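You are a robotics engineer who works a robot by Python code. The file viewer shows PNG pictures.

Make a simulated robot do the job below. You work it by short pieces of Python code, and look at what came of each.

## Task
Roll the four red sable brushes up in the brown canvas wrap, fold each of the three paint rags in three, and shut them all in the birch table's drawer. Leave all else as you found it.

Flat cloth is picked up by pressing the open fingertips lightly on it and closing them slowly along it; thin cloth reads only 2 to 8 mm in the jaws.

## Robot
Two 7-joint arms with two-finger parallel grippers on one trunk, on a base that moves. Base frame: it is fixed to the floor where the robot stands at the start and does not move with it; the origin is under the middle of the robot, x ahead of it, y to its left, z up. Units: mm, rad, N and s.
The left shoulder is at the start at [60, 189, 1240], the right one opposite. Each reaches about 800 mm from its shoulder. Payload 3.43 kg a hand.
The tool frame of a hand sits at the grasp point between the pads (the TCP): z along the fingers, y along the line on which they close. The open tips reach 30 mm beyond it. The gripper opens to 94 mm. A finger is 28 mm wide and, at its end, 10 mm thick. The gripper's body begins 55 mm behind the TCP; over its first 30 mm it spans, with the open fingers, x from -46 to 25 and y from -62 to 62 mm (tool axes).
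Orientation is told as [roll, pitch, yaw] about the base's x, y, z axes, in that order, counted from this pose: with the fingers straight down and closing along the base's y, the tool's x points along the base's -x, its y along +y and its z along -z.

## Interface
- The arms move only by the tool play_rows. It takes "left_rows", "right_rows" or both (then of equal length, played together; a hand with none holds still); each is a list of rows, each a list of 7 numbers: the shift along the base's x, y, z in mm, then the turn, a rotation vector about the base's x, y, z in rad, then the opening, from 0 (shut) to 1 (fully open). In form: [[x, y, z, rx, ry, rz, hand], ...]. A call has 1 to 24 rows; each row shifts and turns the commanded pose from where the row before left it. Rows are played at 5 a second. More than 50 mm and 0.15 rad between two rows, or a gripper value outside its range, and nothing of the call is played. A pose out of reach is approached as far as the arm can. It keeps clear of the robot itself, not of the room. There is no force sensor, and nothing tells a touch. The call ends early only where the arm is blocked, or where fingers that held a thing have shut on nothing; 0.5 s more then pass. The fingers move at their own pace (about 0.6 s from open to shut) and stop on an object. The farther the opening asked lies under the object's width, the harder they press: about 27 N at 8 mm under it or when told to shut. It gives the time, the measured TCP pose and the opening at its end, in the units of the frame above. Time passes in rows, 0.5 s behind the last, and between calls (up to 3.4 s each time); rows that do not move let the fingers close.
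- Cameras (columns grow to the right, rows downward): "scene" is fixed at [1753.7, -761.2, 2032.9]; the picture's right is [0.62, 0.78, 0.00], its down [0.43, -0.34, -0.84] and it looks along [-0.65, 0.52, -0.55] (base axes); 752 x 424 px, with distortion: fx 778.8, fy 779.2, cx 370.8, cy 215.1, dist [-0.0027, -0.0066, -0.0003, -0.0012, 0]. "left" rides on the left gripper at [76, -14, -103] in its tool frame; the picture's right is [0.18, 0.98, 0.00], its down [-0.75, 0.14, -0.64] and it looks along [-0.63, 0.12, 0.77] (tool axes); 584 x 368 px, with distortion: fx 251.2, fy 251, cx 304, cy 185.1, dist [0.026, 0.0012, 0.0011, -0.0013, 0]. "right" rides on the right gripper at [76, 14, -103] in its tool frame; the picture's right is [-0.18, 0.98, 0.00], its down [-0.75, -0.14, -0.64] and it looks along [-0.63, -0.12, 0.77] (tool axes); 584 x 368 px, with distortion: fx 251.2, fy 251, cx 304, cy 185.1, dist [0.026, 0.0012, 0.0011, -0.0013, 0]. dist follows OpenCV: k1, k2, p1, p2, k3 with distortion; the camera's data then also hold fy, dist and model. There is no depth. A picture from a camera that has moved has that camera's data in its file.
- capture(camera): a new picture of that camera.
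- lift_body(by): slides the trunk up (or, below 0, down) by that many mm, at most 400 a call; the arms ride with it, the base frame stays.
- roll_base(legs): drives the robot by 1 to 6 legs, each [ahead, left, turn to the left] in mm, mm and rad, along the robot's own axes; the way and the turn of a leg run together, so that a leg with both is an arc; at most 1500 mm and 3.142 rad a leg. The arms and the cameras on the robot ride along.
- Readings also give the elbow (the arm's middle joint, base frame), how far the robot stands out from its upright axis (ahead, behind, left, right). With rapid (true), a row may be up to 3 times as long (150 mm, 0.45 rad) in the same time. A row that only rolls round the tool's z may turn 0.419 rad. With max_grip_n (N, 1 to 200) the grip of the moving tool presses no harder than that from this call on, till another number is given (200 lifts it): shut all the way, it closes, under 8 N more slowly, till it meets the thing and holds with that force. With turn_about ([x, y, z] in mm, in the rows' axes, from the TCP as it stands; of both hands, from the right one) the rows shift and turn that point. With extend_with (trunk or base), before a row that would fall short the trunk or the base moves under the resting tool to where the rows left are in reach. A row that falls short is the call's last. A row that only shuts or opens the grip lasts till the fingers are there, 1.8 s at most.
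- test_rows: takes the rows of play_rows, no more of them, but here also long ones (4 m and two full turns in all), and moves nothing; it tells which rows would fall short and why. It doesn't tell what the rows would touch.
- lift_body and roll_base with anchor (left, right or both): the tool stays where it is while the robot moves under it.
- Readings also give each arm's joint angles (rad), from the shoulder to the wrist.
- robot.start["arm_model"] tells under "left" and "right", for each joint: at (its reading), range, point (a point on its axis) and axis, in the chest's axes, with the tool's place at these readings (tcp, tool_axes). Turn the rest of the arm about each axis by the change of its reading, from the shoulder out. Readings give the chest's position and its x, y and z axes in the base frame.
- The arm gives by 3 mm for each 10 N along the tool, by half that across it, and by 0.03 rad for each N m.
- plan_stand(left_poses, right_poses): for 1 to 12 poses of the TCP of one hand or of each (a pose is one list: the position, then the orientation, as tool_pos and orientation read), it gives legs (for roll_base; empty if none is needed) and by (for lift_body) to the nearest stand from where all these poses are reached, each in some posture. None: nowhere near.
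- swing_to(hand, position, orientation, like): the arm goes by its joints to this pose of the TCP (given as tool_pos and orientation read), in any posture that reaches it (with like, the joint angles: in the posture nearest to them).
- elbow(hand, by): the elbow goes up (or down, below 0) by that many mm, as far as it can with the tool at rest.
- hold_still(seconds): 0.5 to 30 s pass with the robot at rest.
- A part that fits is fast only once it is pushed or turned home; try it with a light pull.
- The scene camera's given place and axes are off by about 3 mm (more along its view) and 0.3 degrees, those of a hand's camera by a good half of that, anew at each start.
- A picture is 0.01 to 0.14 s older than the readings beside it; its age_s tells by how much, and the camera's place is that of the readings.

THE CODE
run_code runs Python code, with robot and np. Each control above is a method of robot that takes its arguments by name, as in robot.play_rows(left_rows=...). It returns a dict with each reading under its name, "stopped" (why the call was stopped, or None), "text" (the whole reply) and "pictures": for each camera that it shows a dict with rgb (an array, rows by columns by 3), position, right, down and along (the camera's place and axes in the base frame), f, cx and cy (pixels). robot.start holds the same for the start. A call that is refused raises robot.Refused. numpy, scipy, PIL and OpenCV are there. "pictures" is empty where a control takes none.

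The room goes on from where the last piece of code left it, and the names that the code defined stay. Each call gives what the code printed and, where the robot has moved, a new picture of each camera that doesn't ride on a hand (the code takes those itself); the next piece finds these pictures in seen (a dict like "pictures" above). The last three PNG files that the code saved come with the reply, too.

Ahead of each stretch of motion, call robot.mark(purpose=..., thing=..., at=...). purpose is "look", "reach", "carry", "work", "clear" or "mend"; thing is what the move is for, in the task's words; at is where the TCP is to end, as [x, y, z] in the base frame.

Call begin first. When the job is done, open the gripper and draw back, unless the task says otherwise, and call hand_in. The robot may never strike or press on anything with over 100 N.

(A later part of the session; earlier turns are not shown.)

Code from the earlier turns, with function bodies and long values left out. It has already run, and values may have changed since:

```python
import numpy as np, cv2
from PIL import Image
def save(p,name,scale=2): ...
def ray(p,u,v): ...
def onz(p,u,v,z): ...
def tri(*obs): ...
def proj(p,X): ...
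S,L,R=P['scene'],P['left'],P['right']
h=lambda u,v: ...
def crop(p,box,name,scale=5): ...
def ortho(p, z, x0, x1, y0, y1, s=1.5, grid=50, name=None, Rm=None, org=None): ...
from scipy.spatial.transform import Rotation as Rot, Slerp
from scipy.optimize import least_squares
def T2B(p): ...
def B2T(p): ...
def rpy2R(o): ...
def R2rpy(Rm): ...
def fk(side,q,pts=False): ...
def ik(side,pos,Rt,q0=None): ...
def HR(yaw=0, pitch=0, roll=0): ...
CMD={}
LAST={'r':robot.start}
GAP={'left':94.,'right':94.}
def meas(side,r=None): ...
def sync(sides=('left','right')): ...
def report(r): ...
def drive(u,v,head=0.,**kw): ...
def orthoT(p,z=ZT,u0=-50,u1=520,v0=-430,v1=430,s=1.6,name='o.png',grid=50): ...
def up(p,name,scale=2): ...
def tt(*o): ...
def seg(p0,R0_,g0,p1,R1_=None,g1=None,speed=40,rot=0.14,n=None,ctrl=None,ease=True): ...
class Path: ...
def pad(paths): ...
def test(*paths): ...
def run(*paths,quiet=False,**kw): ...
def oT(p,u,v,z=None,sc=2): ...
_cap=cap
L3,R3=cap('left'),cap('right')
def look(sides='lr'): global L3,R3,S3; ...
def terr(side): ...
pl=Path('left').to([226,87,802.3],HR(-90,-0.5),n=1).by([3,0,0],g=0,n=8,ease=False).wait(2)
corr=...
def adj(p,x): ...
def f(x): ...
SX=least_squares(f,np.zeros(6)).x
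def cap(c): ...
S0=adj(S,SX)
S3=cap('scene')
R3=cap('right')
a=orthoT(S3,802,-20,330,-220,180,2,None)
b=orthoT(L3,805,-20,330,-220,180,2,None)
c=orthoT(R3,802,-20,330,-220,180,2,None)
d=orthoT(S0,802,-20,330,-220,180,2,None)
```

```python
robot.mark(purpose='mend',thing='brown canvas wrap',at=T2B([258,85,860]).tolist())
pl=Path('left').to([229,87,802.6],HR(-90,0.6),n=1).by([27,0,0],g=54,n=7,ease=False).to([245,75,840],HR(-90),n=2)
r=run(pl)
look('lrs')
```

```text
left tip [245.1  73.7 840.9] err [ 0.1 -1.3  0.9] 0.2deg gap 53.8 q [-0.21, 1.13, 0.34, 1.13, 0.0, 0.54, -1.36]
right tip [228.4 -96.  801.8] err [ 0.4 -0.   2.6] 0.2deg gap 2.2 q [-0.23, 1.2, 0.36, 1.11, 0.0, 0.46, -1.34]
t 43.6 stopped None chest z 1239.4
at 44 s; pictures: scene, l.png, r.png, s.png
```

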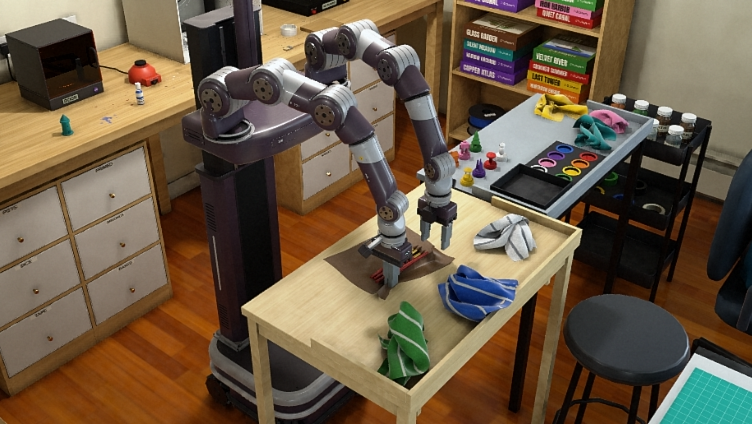

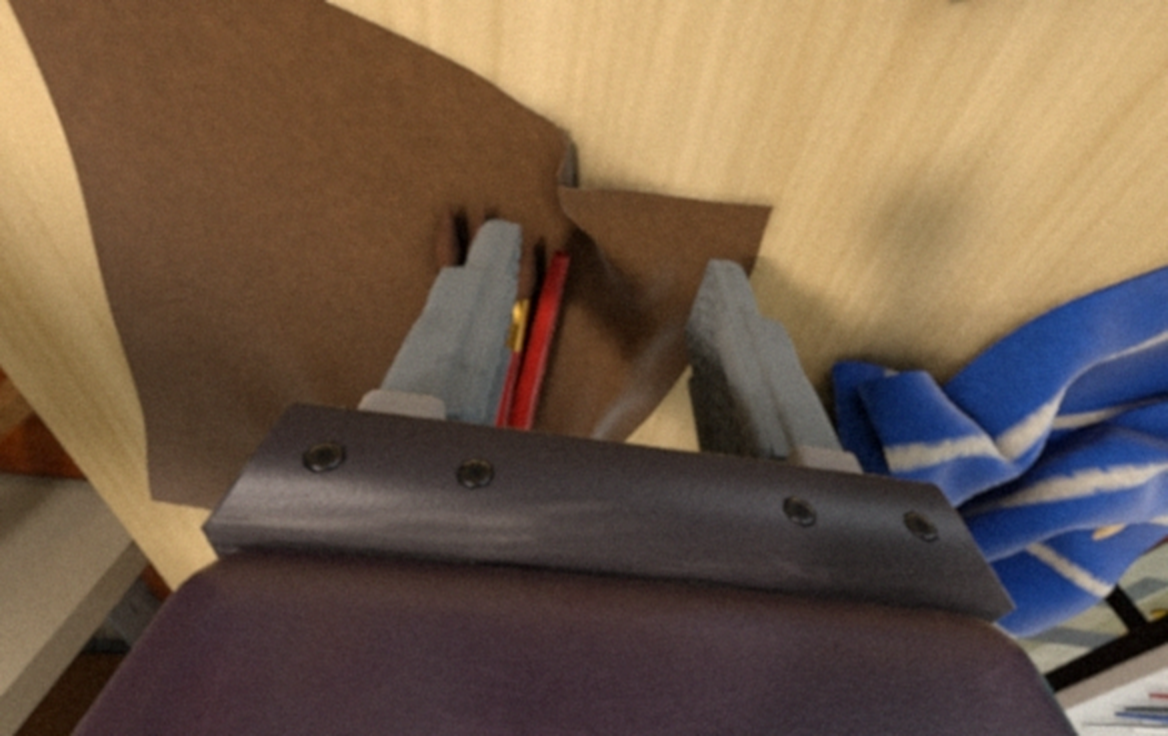

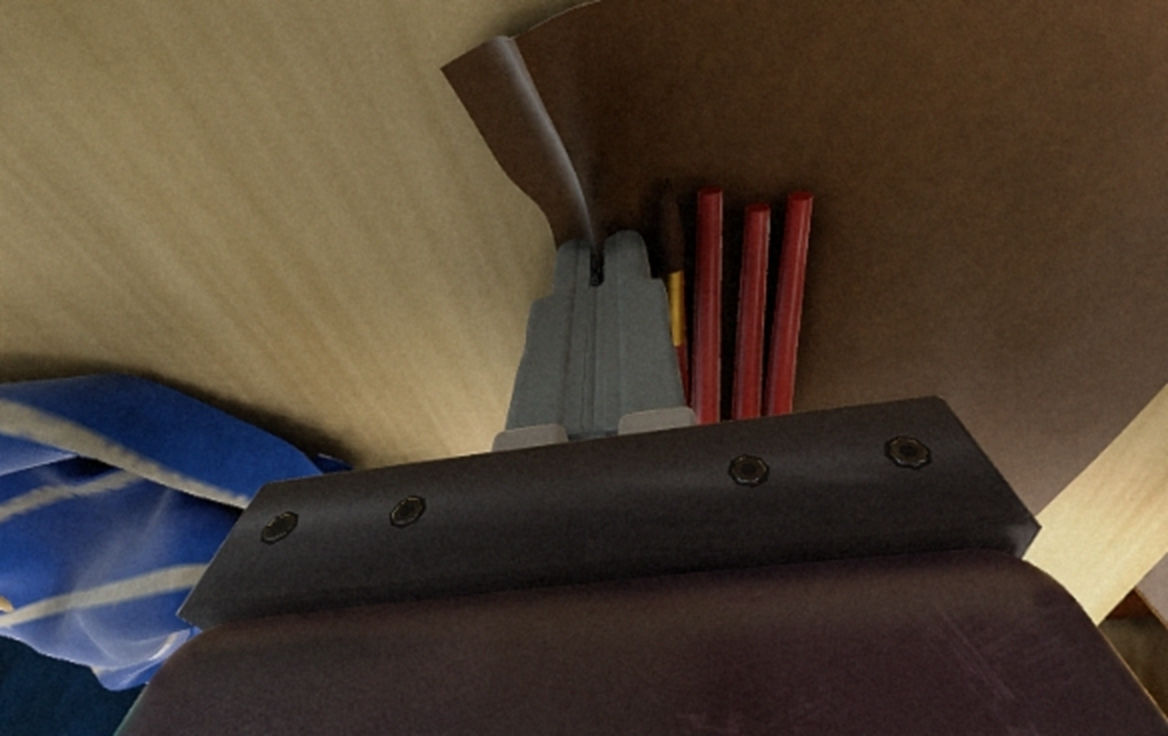

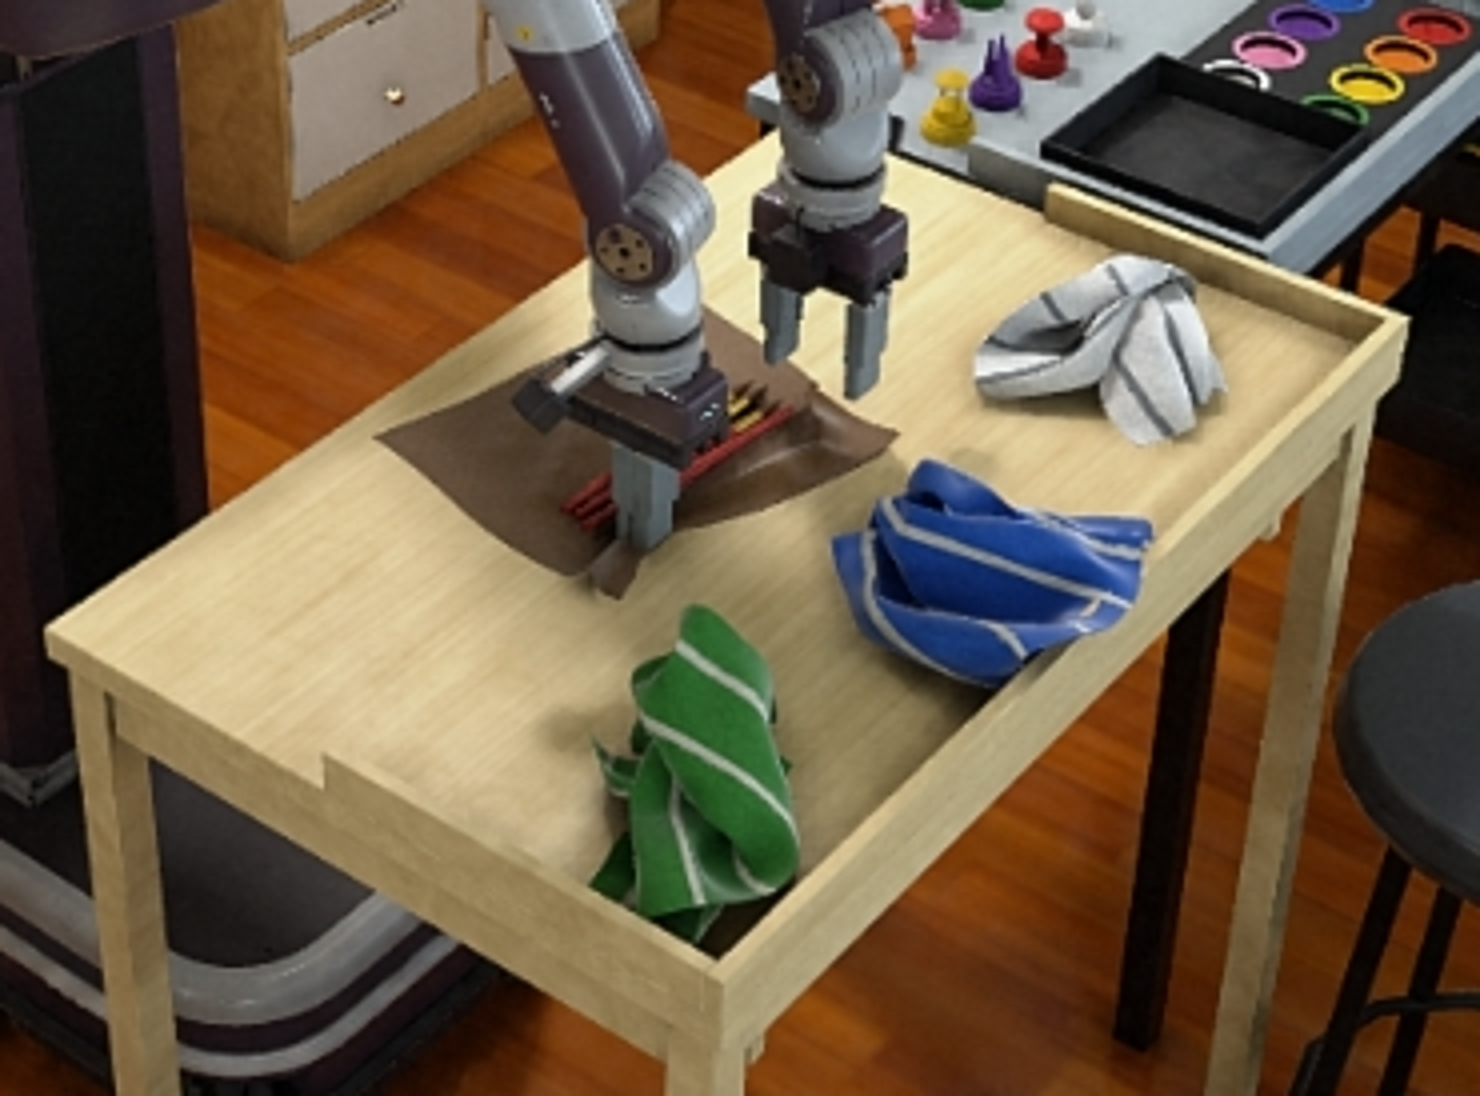

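```python
def tri3(u0=-20,u1=350,v0=-220,v1=180,s=2,z=802):
    a=orthoT(S3,z,u0,u1,v0,v1,s,None); b=orthoT(L3,z+3,u0,u1,v0,v1,s,None); c=orthoT(R3,z,u0,u1,v0,v1,s,None)
    Image.fromarray(np.vstack([np.hstack([b,c]),np.hstack([a,np.zeros_like(a)])])).save('o.png')
tri3()
print('L',[oT(L3,*c,805) for c in [(772,207),(150,498),(562,187),(568,135),(330,3)]])
print('brush L',[oT(L3,*c,809) for c in [(561,253),(520,428),(440,212)]])
print('brush R',[oT(R3,*c,807) for c in [(667,180),(710,190),(758,206),(800,194)]])
```

```text
L [array([298.9,  93.5, 805. ]), array([  32. , -121.4,  805. ]), array([227.4,  87.2, 805. ]), array([227.3, 103.6, 805. ]), array([160.9, 123.9, 805. ])]
brush L [array([230.1,  65.3, 809. ]), array([222.3, -27.7, 809. ]), array([188.4,  72.7, 809. ])]
brush R [array([ 207.6, -123.4,  807. ]), array([ 197. , -118.9,  807. ]), array([ 185. , -112.4,  807. ]), array([ 174.5, -113.6,  807. ])]
at 44 s; pictures: o.png
```

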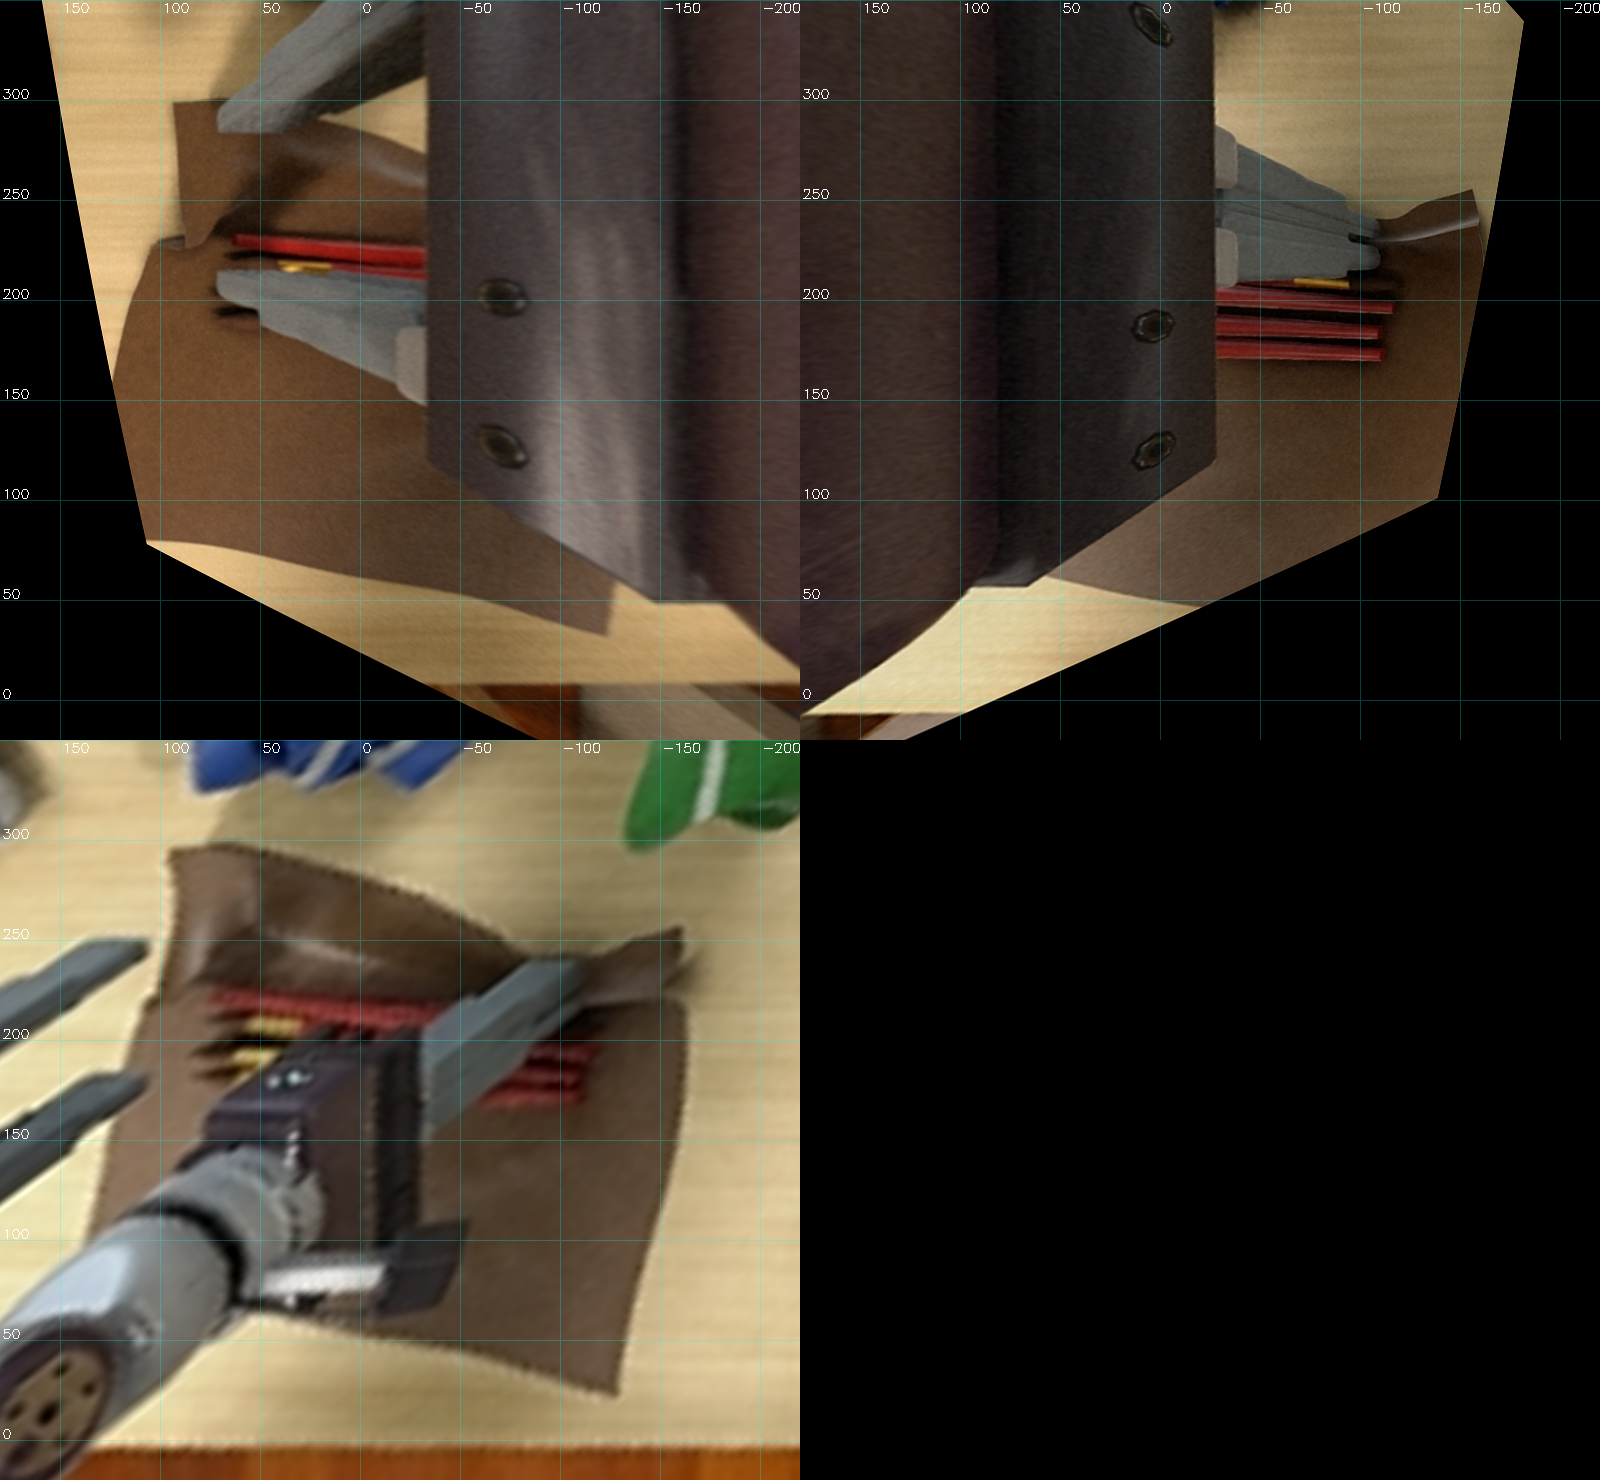

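```python
robot.mark(purpose='reach',thing='brown canvas wrap',at=T2B([270,33,832]).tolist())
pl=Path('left').to([271,33,812],HR(-100,-0.3),g=34,ctrl=[[271,33,842]],n=3).to([271,33,802.6],n=2).by([0,0,0],g=0,n=8,ease=False).wait(1)
r=run(pl,max_grip_n=20)
look('lrs')
```

```text
left tip [272.1  30.6 805.3] err [ 1.1 -2.4  2.7] 0.4deg gap 1.9 q [-0.29, 1.38, 0.22, 0.86, -0.01, 0.67, -1.46]
right tip [228.3 -96.  801.8] err [0.3 0.  2.6] 0.2deg gap 2.2 q [-0.23, 1.2, 0.36, 1.11, 0.0, 0.46, -1.34]
t 48.8 stopped None chest z 1239.5
at 49 s; pictures: scene, l.png, r.png, s.png
```

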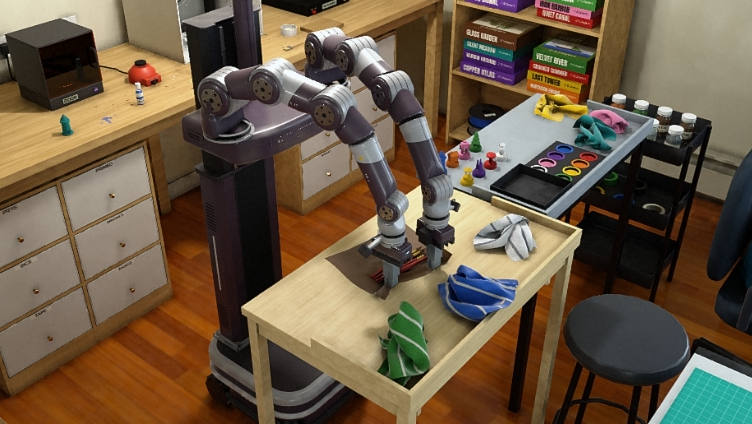

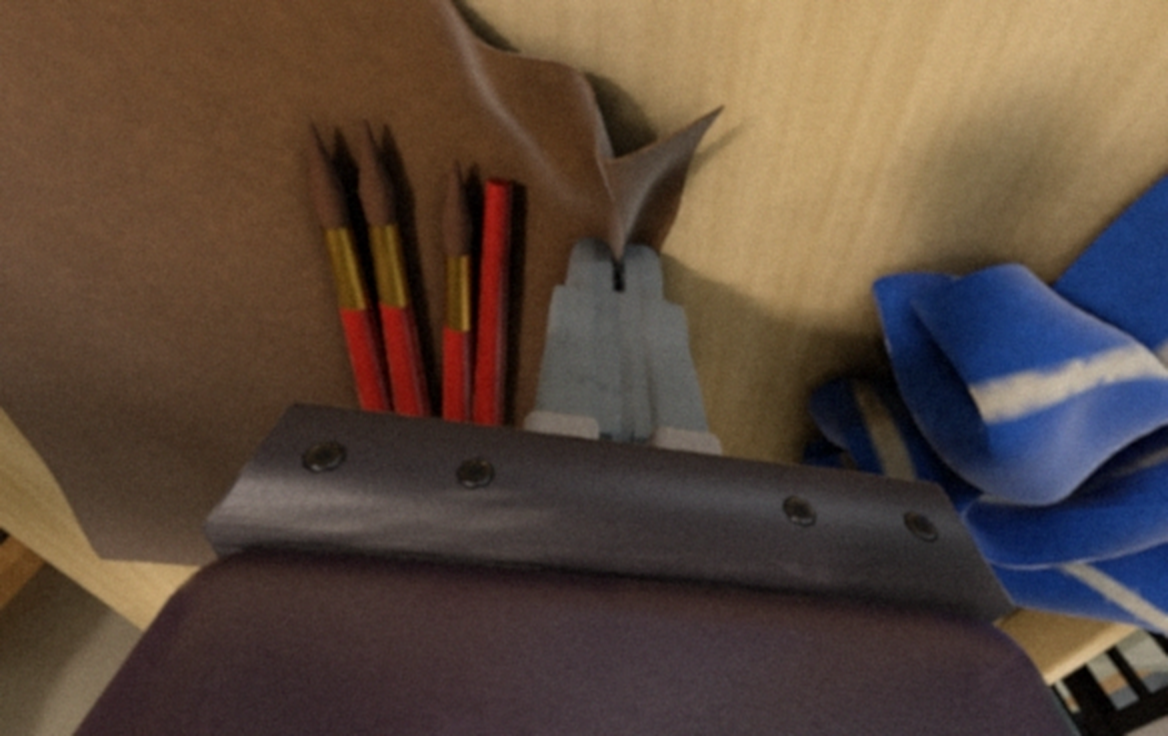

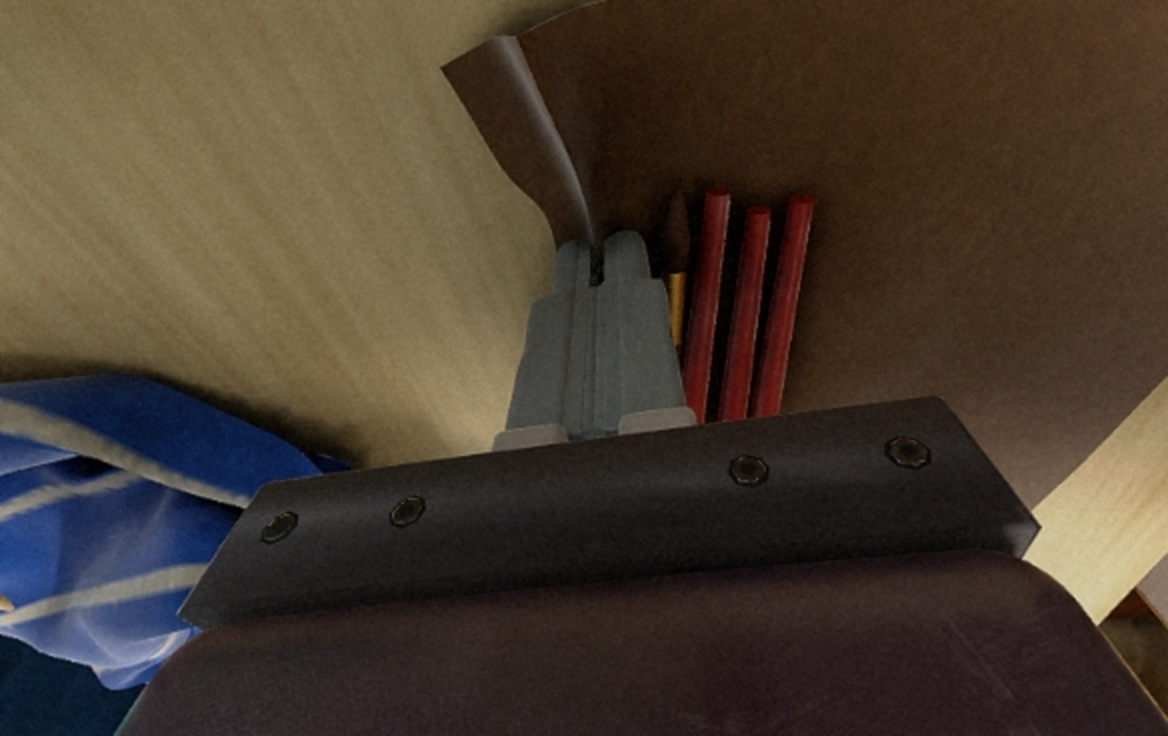

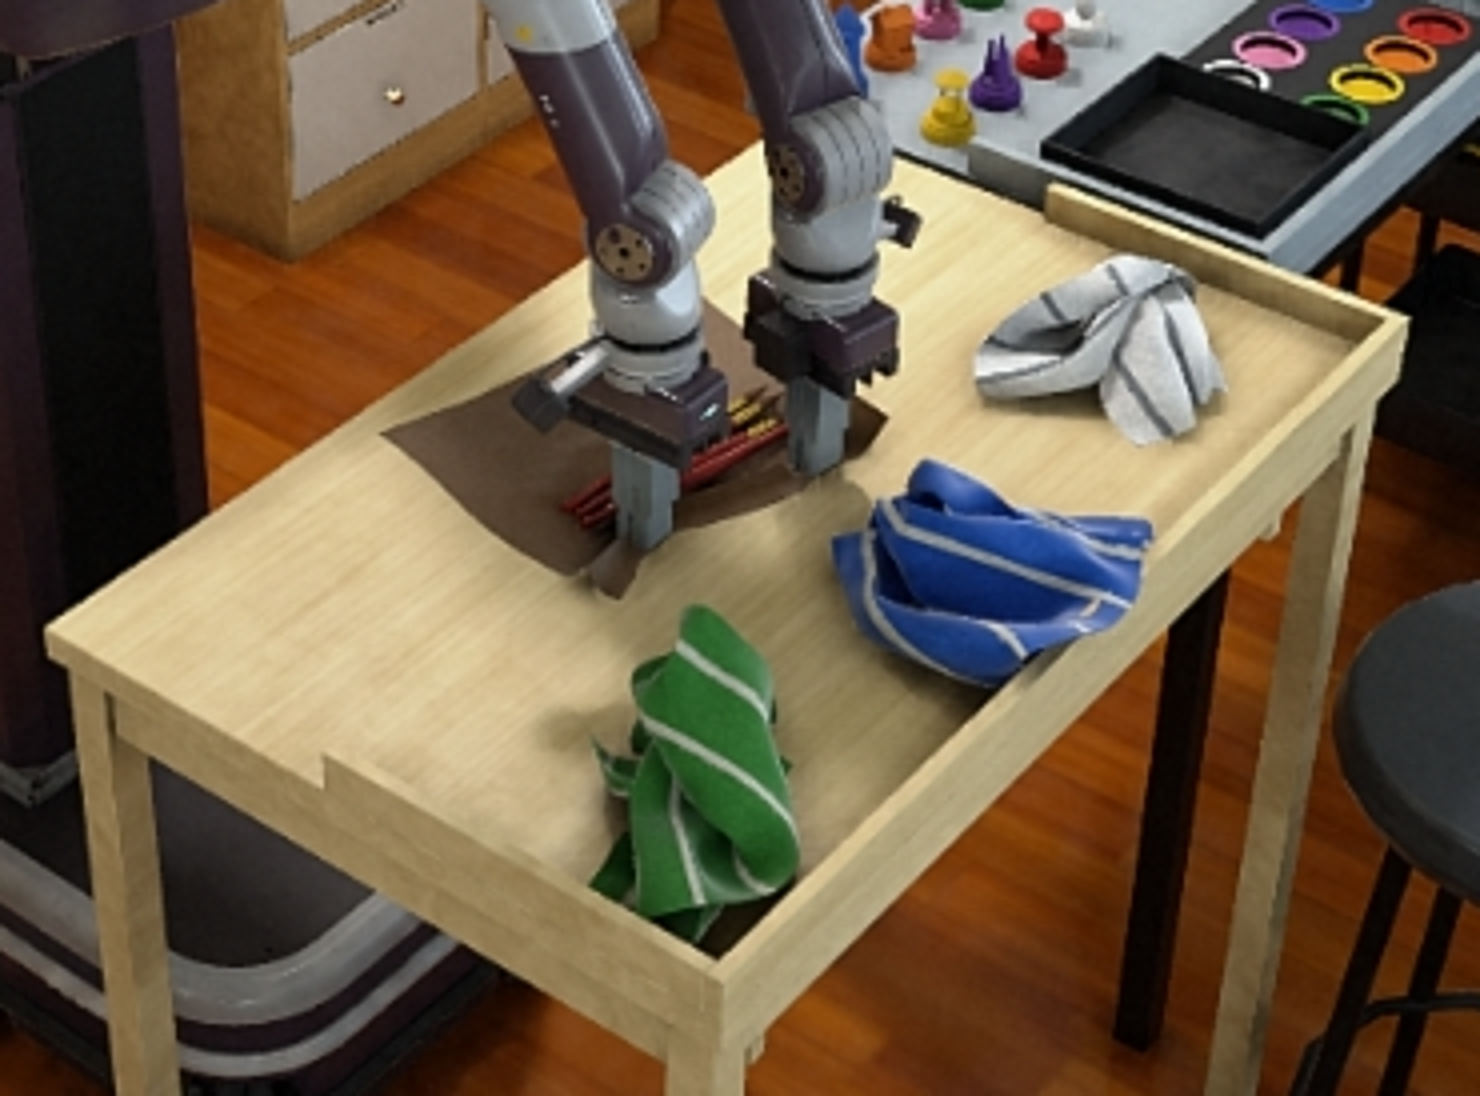

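```python
tri3()
print('brush L',[oT(L3,*c,809) for c in [(498,181),(457,163),(366,122),(313,123)]])
print('brush R',[oT(R3,*c,807) for c in [(680,180),(718,192),(758,208),(801,197)]])
print(oT(S3,382/4+230,433/4+150,802,1), oT(L3,100,558,805))
```

```text
brush L [array([244.5,  62.8, 809. ]), array([235.,  67., 809.]), array([215.8,  76. , 809. ]), array([203.5,  75.6, 809. ])]
brush R [array([ 204.4, -122.8,  807. ]), array([ 195.1, -118. ,  807. ]), array([ 185. , -111.8,  807. ]), array([ 174.2, -112.7,  807. ])]
[  26.2 -121.7  802. ] [  34.7 -117.9  805. ]
at 49 s; pictures: o.png
```

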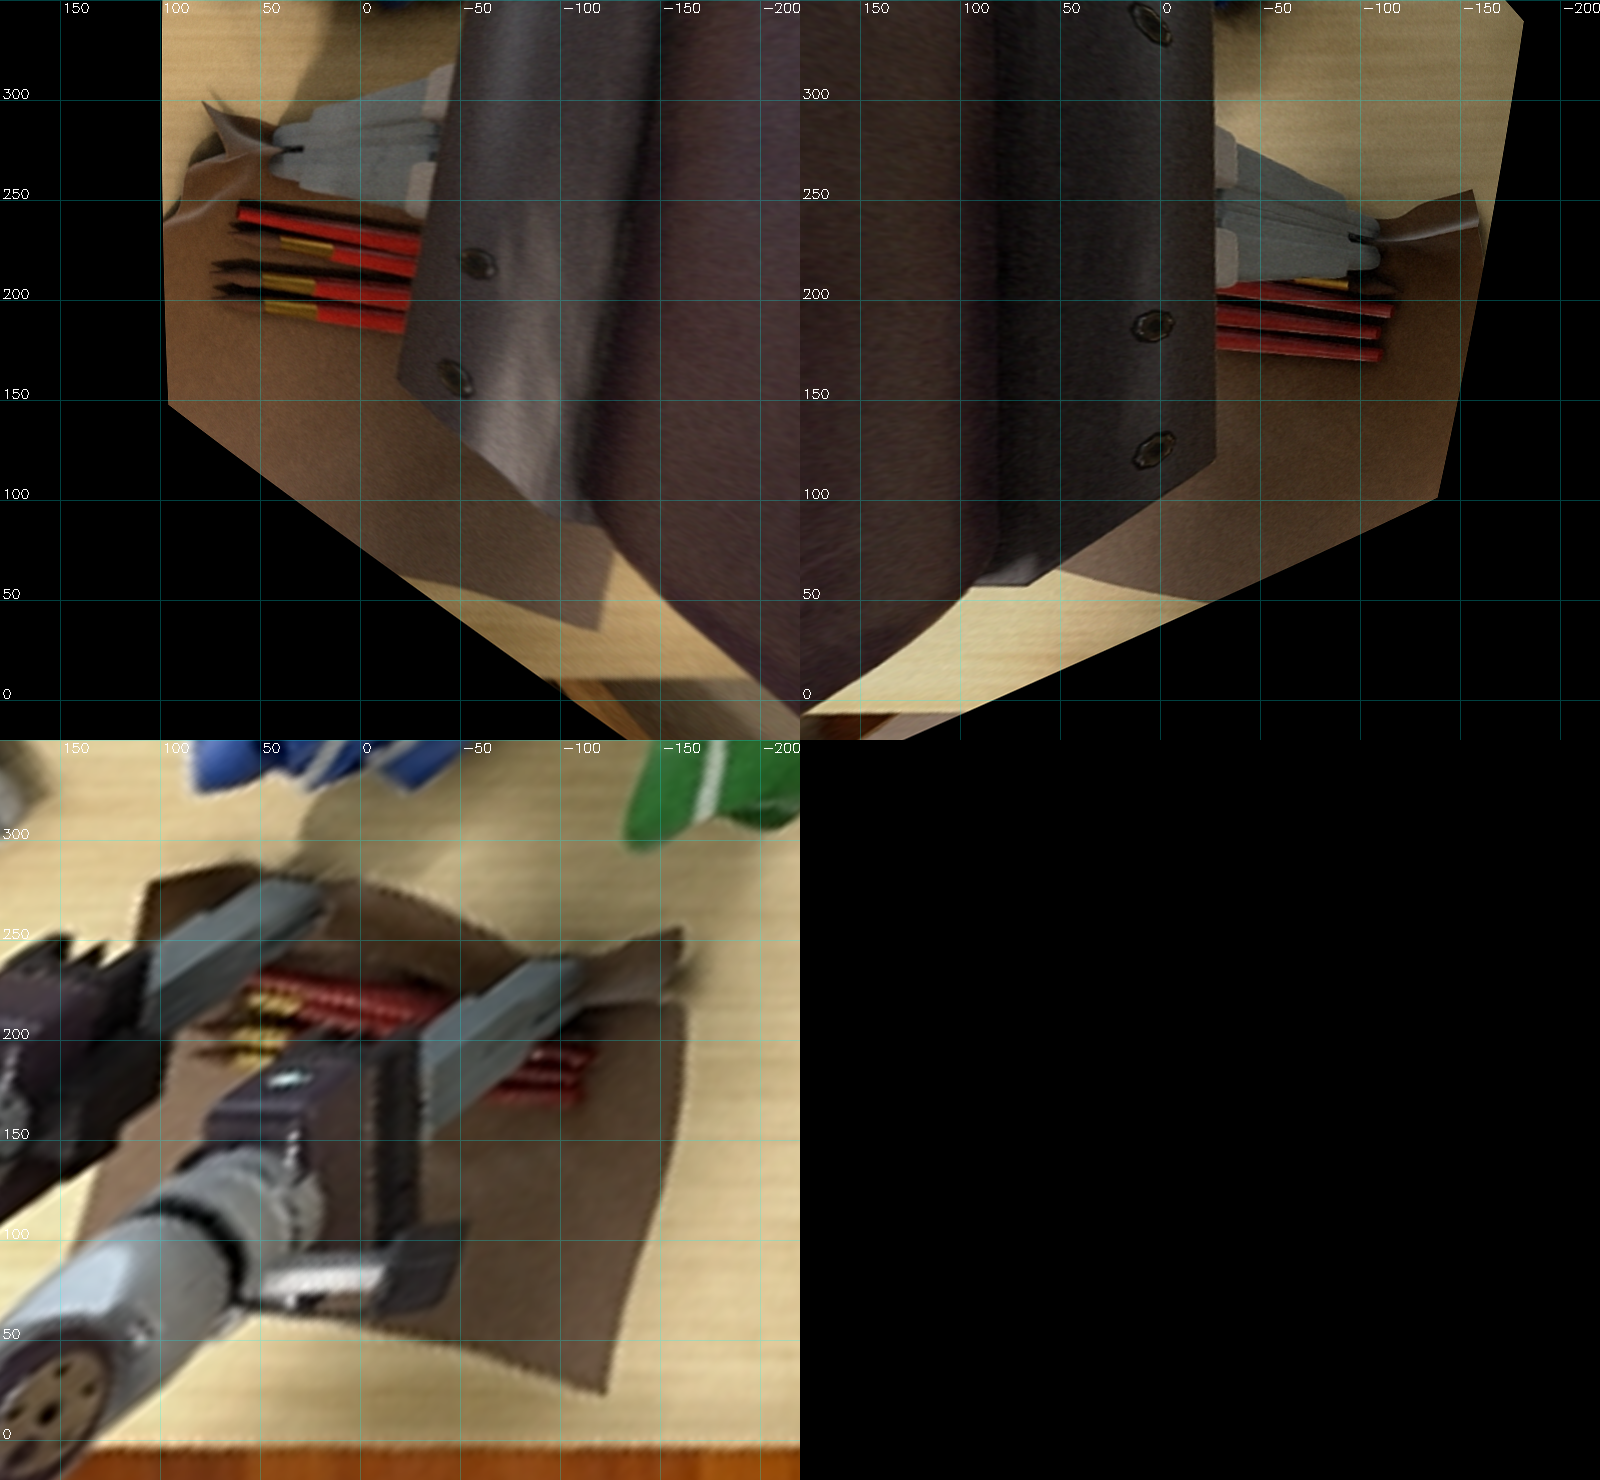

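```python
WA=-10.
def WR(): return Rot.from_euler('z',WA,degrees=True).as_matrix()
OFF={'left':np.array([6.,0,3.]),'right':np.zeros(3)}   # left arm's readings against the right's
def W(side,s,a,z): return WR()@np.array([s,a,z],float)+OFF[side]
def toW(side,p): return (np.array(p)-OFF[side])@WR()
def WH(side,pitch=0,roll=0): return WR()@HR(-90 if side=='left' else 90,pitch,roll)
print(toW('left',CMD['left'][0]),toW('right',CMD['right'][0]))
aL=toW('left',CMD['left'][0])[1]; aR=toW('right',CMD['right'][0])[1]
pl=Path('left').to(W('left',250,aL,822),WH('left',-3),n=2,ease=False).to(W('left',189,aL,824),WH('left',-40),ctrl=[W('left',232,aL,846),W('left',205,aL,843)],n=8)
pr=Path('right').to(W('right',238,aR,819),WR()@HR(96,-3),n=2,ease=False).to(W('right',199,aR,823),WH('right',-40),ctrl=[W('right',228,aR,833),W('right',210,aR,832)],n=8)
test(pl,pr)
robot.mark(purpose='work',thing='brown canvas wrap',at=T2B(pr.cur[0]-30*pr.cur[1][:,2]).tolist())
r=run(pl,pr)
look('lrs')
```

```text
[255.2  78.5 799.6] [241.2 -54.9 799.2]
left hand would fall short: row 8 (row 8: joint 3 at its end (1 is at the shoulder); short by 5.0 mm and 0.035 rad; another posture of the arm reaches the last pose; with extend_with the robot looks for a place from which the rows are in reach)
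left tip [220.4  40.3 837.9] err [14.6 -4.2 10.9] 11.5deg gap 1.9 q [-0.34, 0.47, 1.63, 0.55, -1.64, 0.07, 0.21]
right tip [194.  -89.9 828.7] err [ 7.6 -1.2  5.7] 9.4deg gap 2.2 q [-0.41, 0.45, 1.67, 0.62, -1.8, 0.29, 0.73]
t 51.8 stopped None chest z 1236.5
at 52 s; pictures: scene, l.png, r.png, s.png
```

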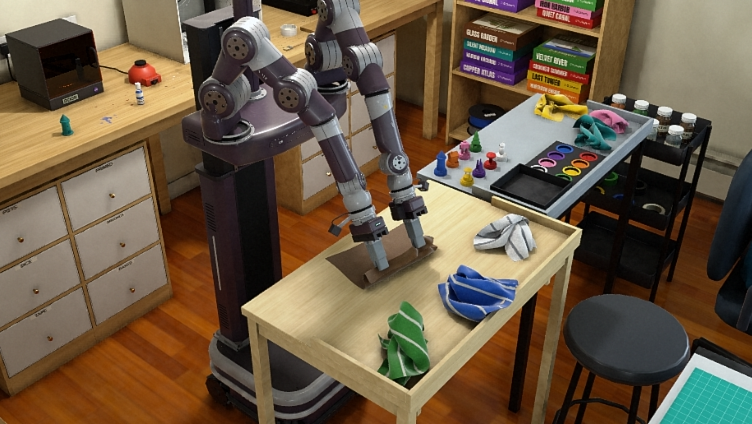

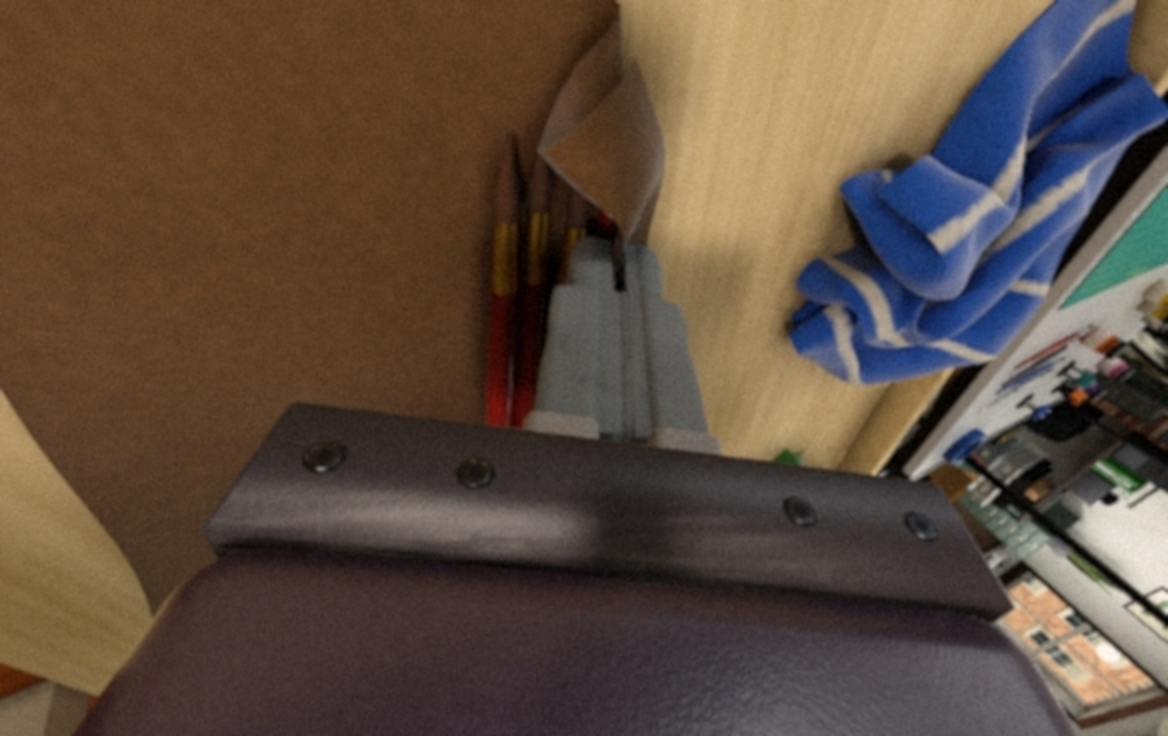

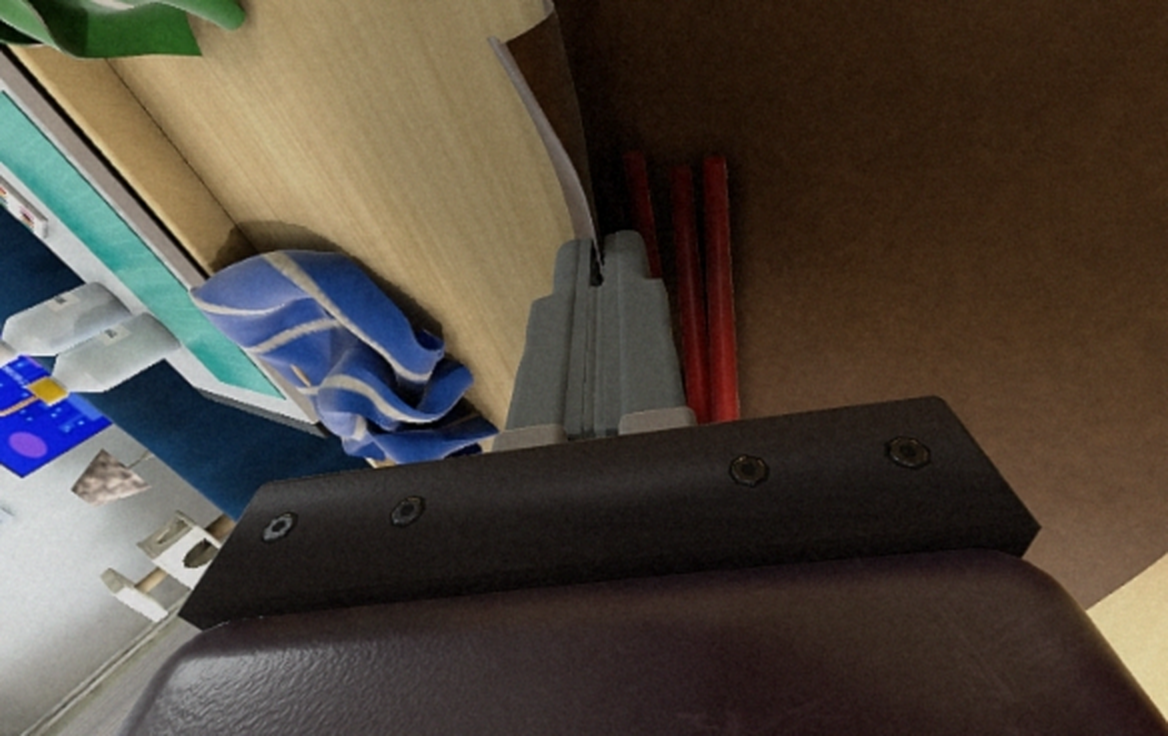

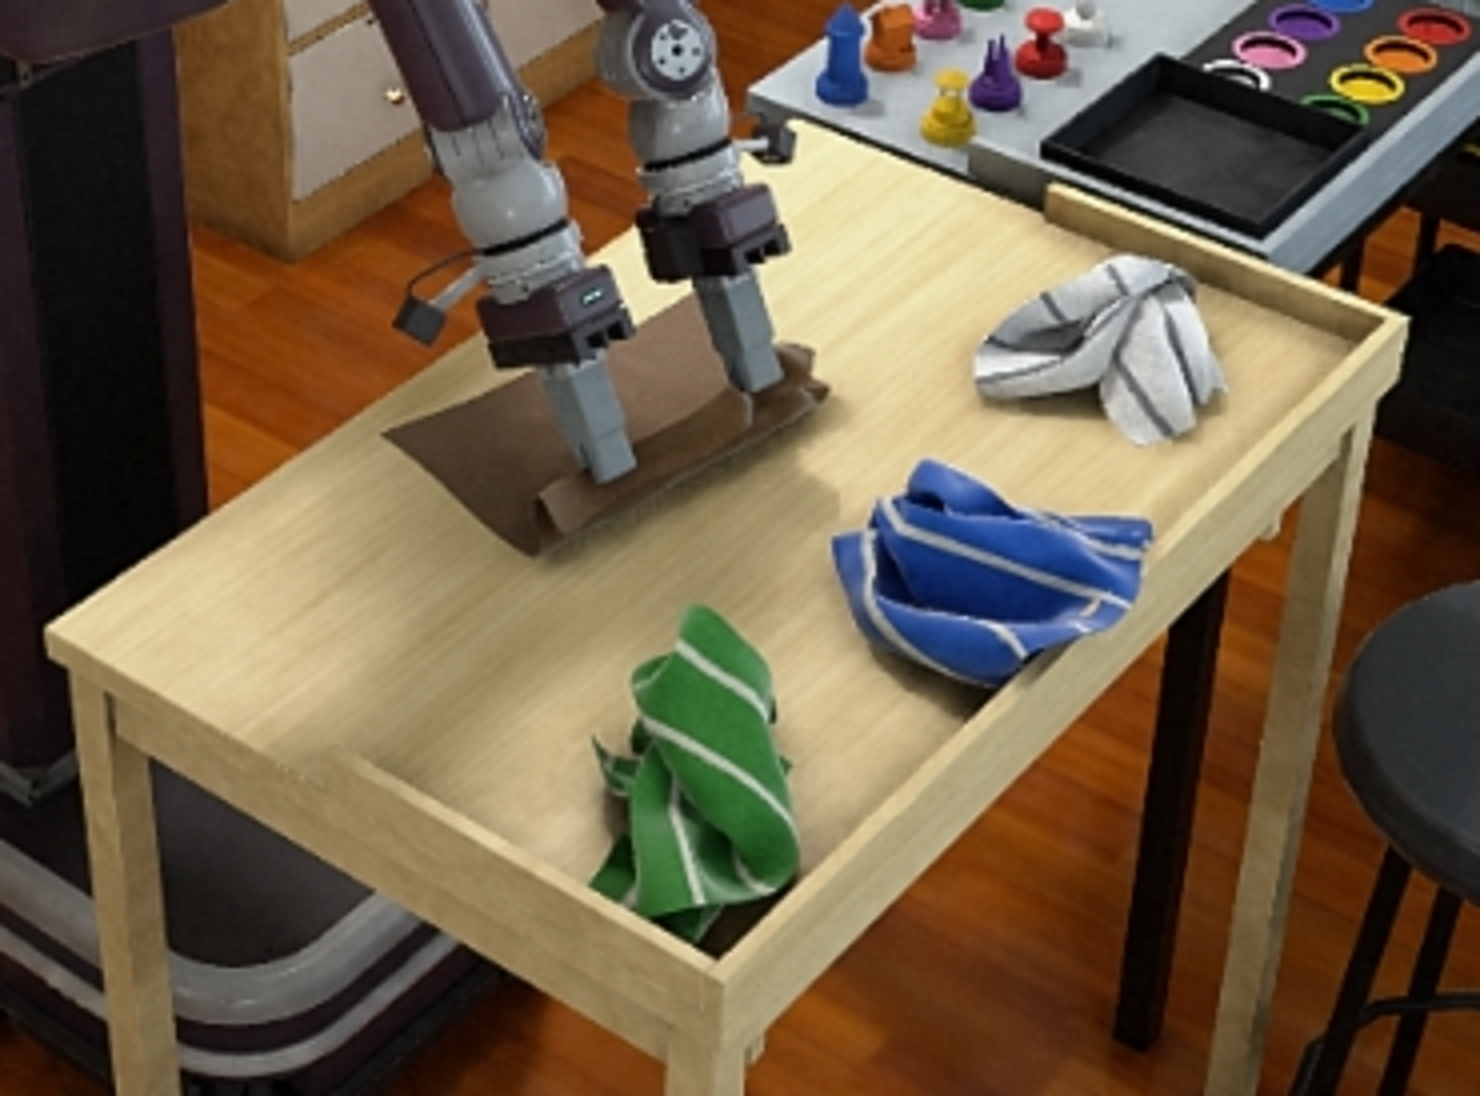

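```python
print(r['text'][:900])
sync()
def test(*paths,show=True):
    n=pad(paths); step=int(np.ceil(n/24)); kw={}
    for p in paths:
        q=Path(p.side); q.start=p.start; q.k=p.k[(n-1)%step::step]; kw[p.side+'_rows']=q.rows()
    t=robot.test_rows(**kw)['text']; ok='every row is in reach' in t and 'fall short' not in t
    if show or not ok: print(t[:500])
    return ok
def run(*paths,quiet=False,check=True,**kw):
    n=pad(paths); RW={p.side:p.rows() for p in paths}
    for s_,rw in RW.items():
        a=np.array(rw); m=np.linalg.norm(a[:,:3],axis=1).max(); mr=np.linalg.norm(a[:,3:6],axis=1).max()
        assert kw.get('rapid') or (m<=49.9 and mr<=0.1499),(s_,m,mr)
    if check: assert test(*paths,show=False),'not in reach'
    nc=int(np.ceil(n/24)); sz=int(np.ceil(n/nc))
    for i in range(0,n,sz):
        r=robot.play_rows(**{s_+'_rows':rw[i:i+sz] for s_,rw in RW.items()},**kw); LAST['r']=r
        j=min(n,i+sz)-1
        for p in paths: CMD[p.side]=(p.k[j][0].copy(),p.k[j][1].copy()); GAP[p.side]=p.k[j][2]
        bad=any(np.linalg.norm(meas(p.side)[0]-CMD[p.side][0])>12 for p in paths) or 'short' in r['text']
        if r['stopped'] or bad:
            print('STOPPED',r['stopped']); report(r); print(r['text'][:600]); sync([p.side for p in paths]); raise RuntimeError('stopped')
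    if not quiet: report(r)
    return r
print(toW('left',CMD['left'][0]),toW('right',CMD['right'][0]))
print('brush L',[toW('left',oT(L3,*c,809)) for c in [(497,425),(504,293),(537,250),(574,240)]])
print('brush R',[toW('right',oT(R3,*c,807)) for c in [(636,155),(682,168),(714,157),(722,420)]])
pl=Path('left').to(W('left',183,aL,824),n=4); pr=Path('right').to(W('right',193,aR,822),n=4)
test(pl,pr)
```

```text
time: 51.8
left_tool_pos: [498.3, 392.1, 864.3]
left_orientation: [0.497, -0.003, -1.531]
left_finger_gap: 1.9
left_joint angles: [-0.335, 0.473, 1.63, 0.548, -1.642, 0.075, 0.215]
left_elbow: [242.0, 407.9, 1268.0]
left hand out of reach, approached as far as the arm can: row 8 (row 8: joint 3 at its end (1 is at the shoulder); short by 5.0 mm and 0.035 rad)
right_tool_pos: [499.5, 258.9, 854.5]
right_orientation: [-0.536, 0.007, 1.641]
right_finger_gap: 2.2
right_joint angles: [-0.415, 0.45, 1.669, 0.625, -1.801, 0.288, 0.731]
right_elbow: [283.0, 172.1, 1268.1]
left joints allow a turn about the tool's z of: [4.363, -3.142]
right joints allow a turn about the tool's z of: [2.269, -4.538]
trunk travel left (down, up): [-812.0, 178.0]
robot x, y, heading: [33.1, 236.2, 0.215]
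stands out: [510.0, 250.0, 270.0, 280.0]
chest position: [35.3, 234.1, 1236.5]
chest axes: [[0.9773, 0.2119, -0.
[204.1  76.9 834.9] [206.7 -54.8 828.7]
brush L [array([184.3,  -8. , 806. ]), array([183.7,  58.2, 806. ]), array([194.2,  73.6, 806. ]), array([207.5,  76.3, 806. ])]
brush R [array([203.9, -82.9, 807. ]), array([189.7, -79.8, 807. ]), array([180.3, -83. , 807. ]), array([179.2,  18. , 807. ])]
every row is in reach
at 52 s; pictures: scene
```

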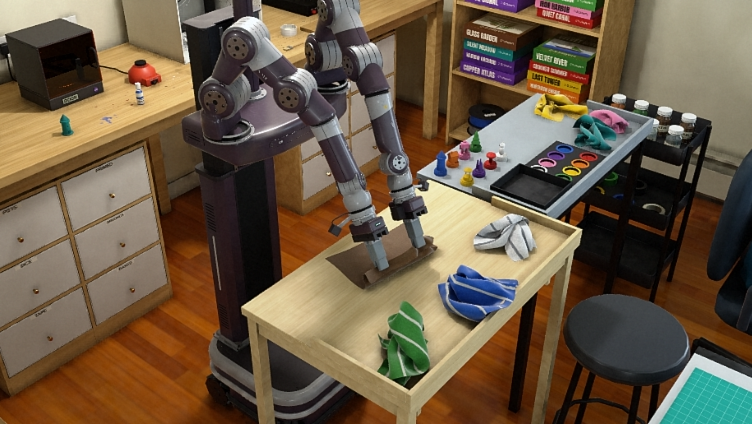

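```python
pl=Path('left').to(W('left',183,aL,822),n=4); pr=Path('right').to(W('right',193,aR,821),n=4)
robot.mark(purpose='work',thing='brown canvas wrap',at=T2B(pr.cur[0]-30*pr.cur[1][:,2]).tolist())
r=run(pl,pr)
pl=Path('left').by(WR()@[-4,0,6],g=22,n=2).by(WR()@[-22,0,22],g=30,n=3)
r=run(pl)
look('lrs')
```

```text
left tip [199.9  45.3 826.7] err [ 0.  -0.2  1.7] 0.3deg gap 1.9 q [-0.34, 0.45, 1.67, 0.6, -2.38, 0.11, 0.96]
right tip [179.8 -87.6 820.9] err [-0.7  0.1 -0.1] 0.0deg gap 2.2 q [-0.44, 0.45, 1.66, 0.68, -1.93, 0.31, 0.89]
t 53.2 stopped None chest z 1234.9
left tip [175.7  50.  854.2] err [ 1.5 -0.   1.2] 0.6deg gap 30.0 q [-0.36, 0.25, 1.67, 0.87, -2.61, 0.17, 1.21]
right tip [180.2 -87.6 820.9] err [-0.3  0.1 -0.1] 0.0deg gap 2.2 q [-0.44, 0.46, 1.66, 0.68, -1.93, 0.31, 0.89]
t 55.3 stopped None chest z 1235.0
at 55 s; pictures: scene, l.png, r.png, s.png
```

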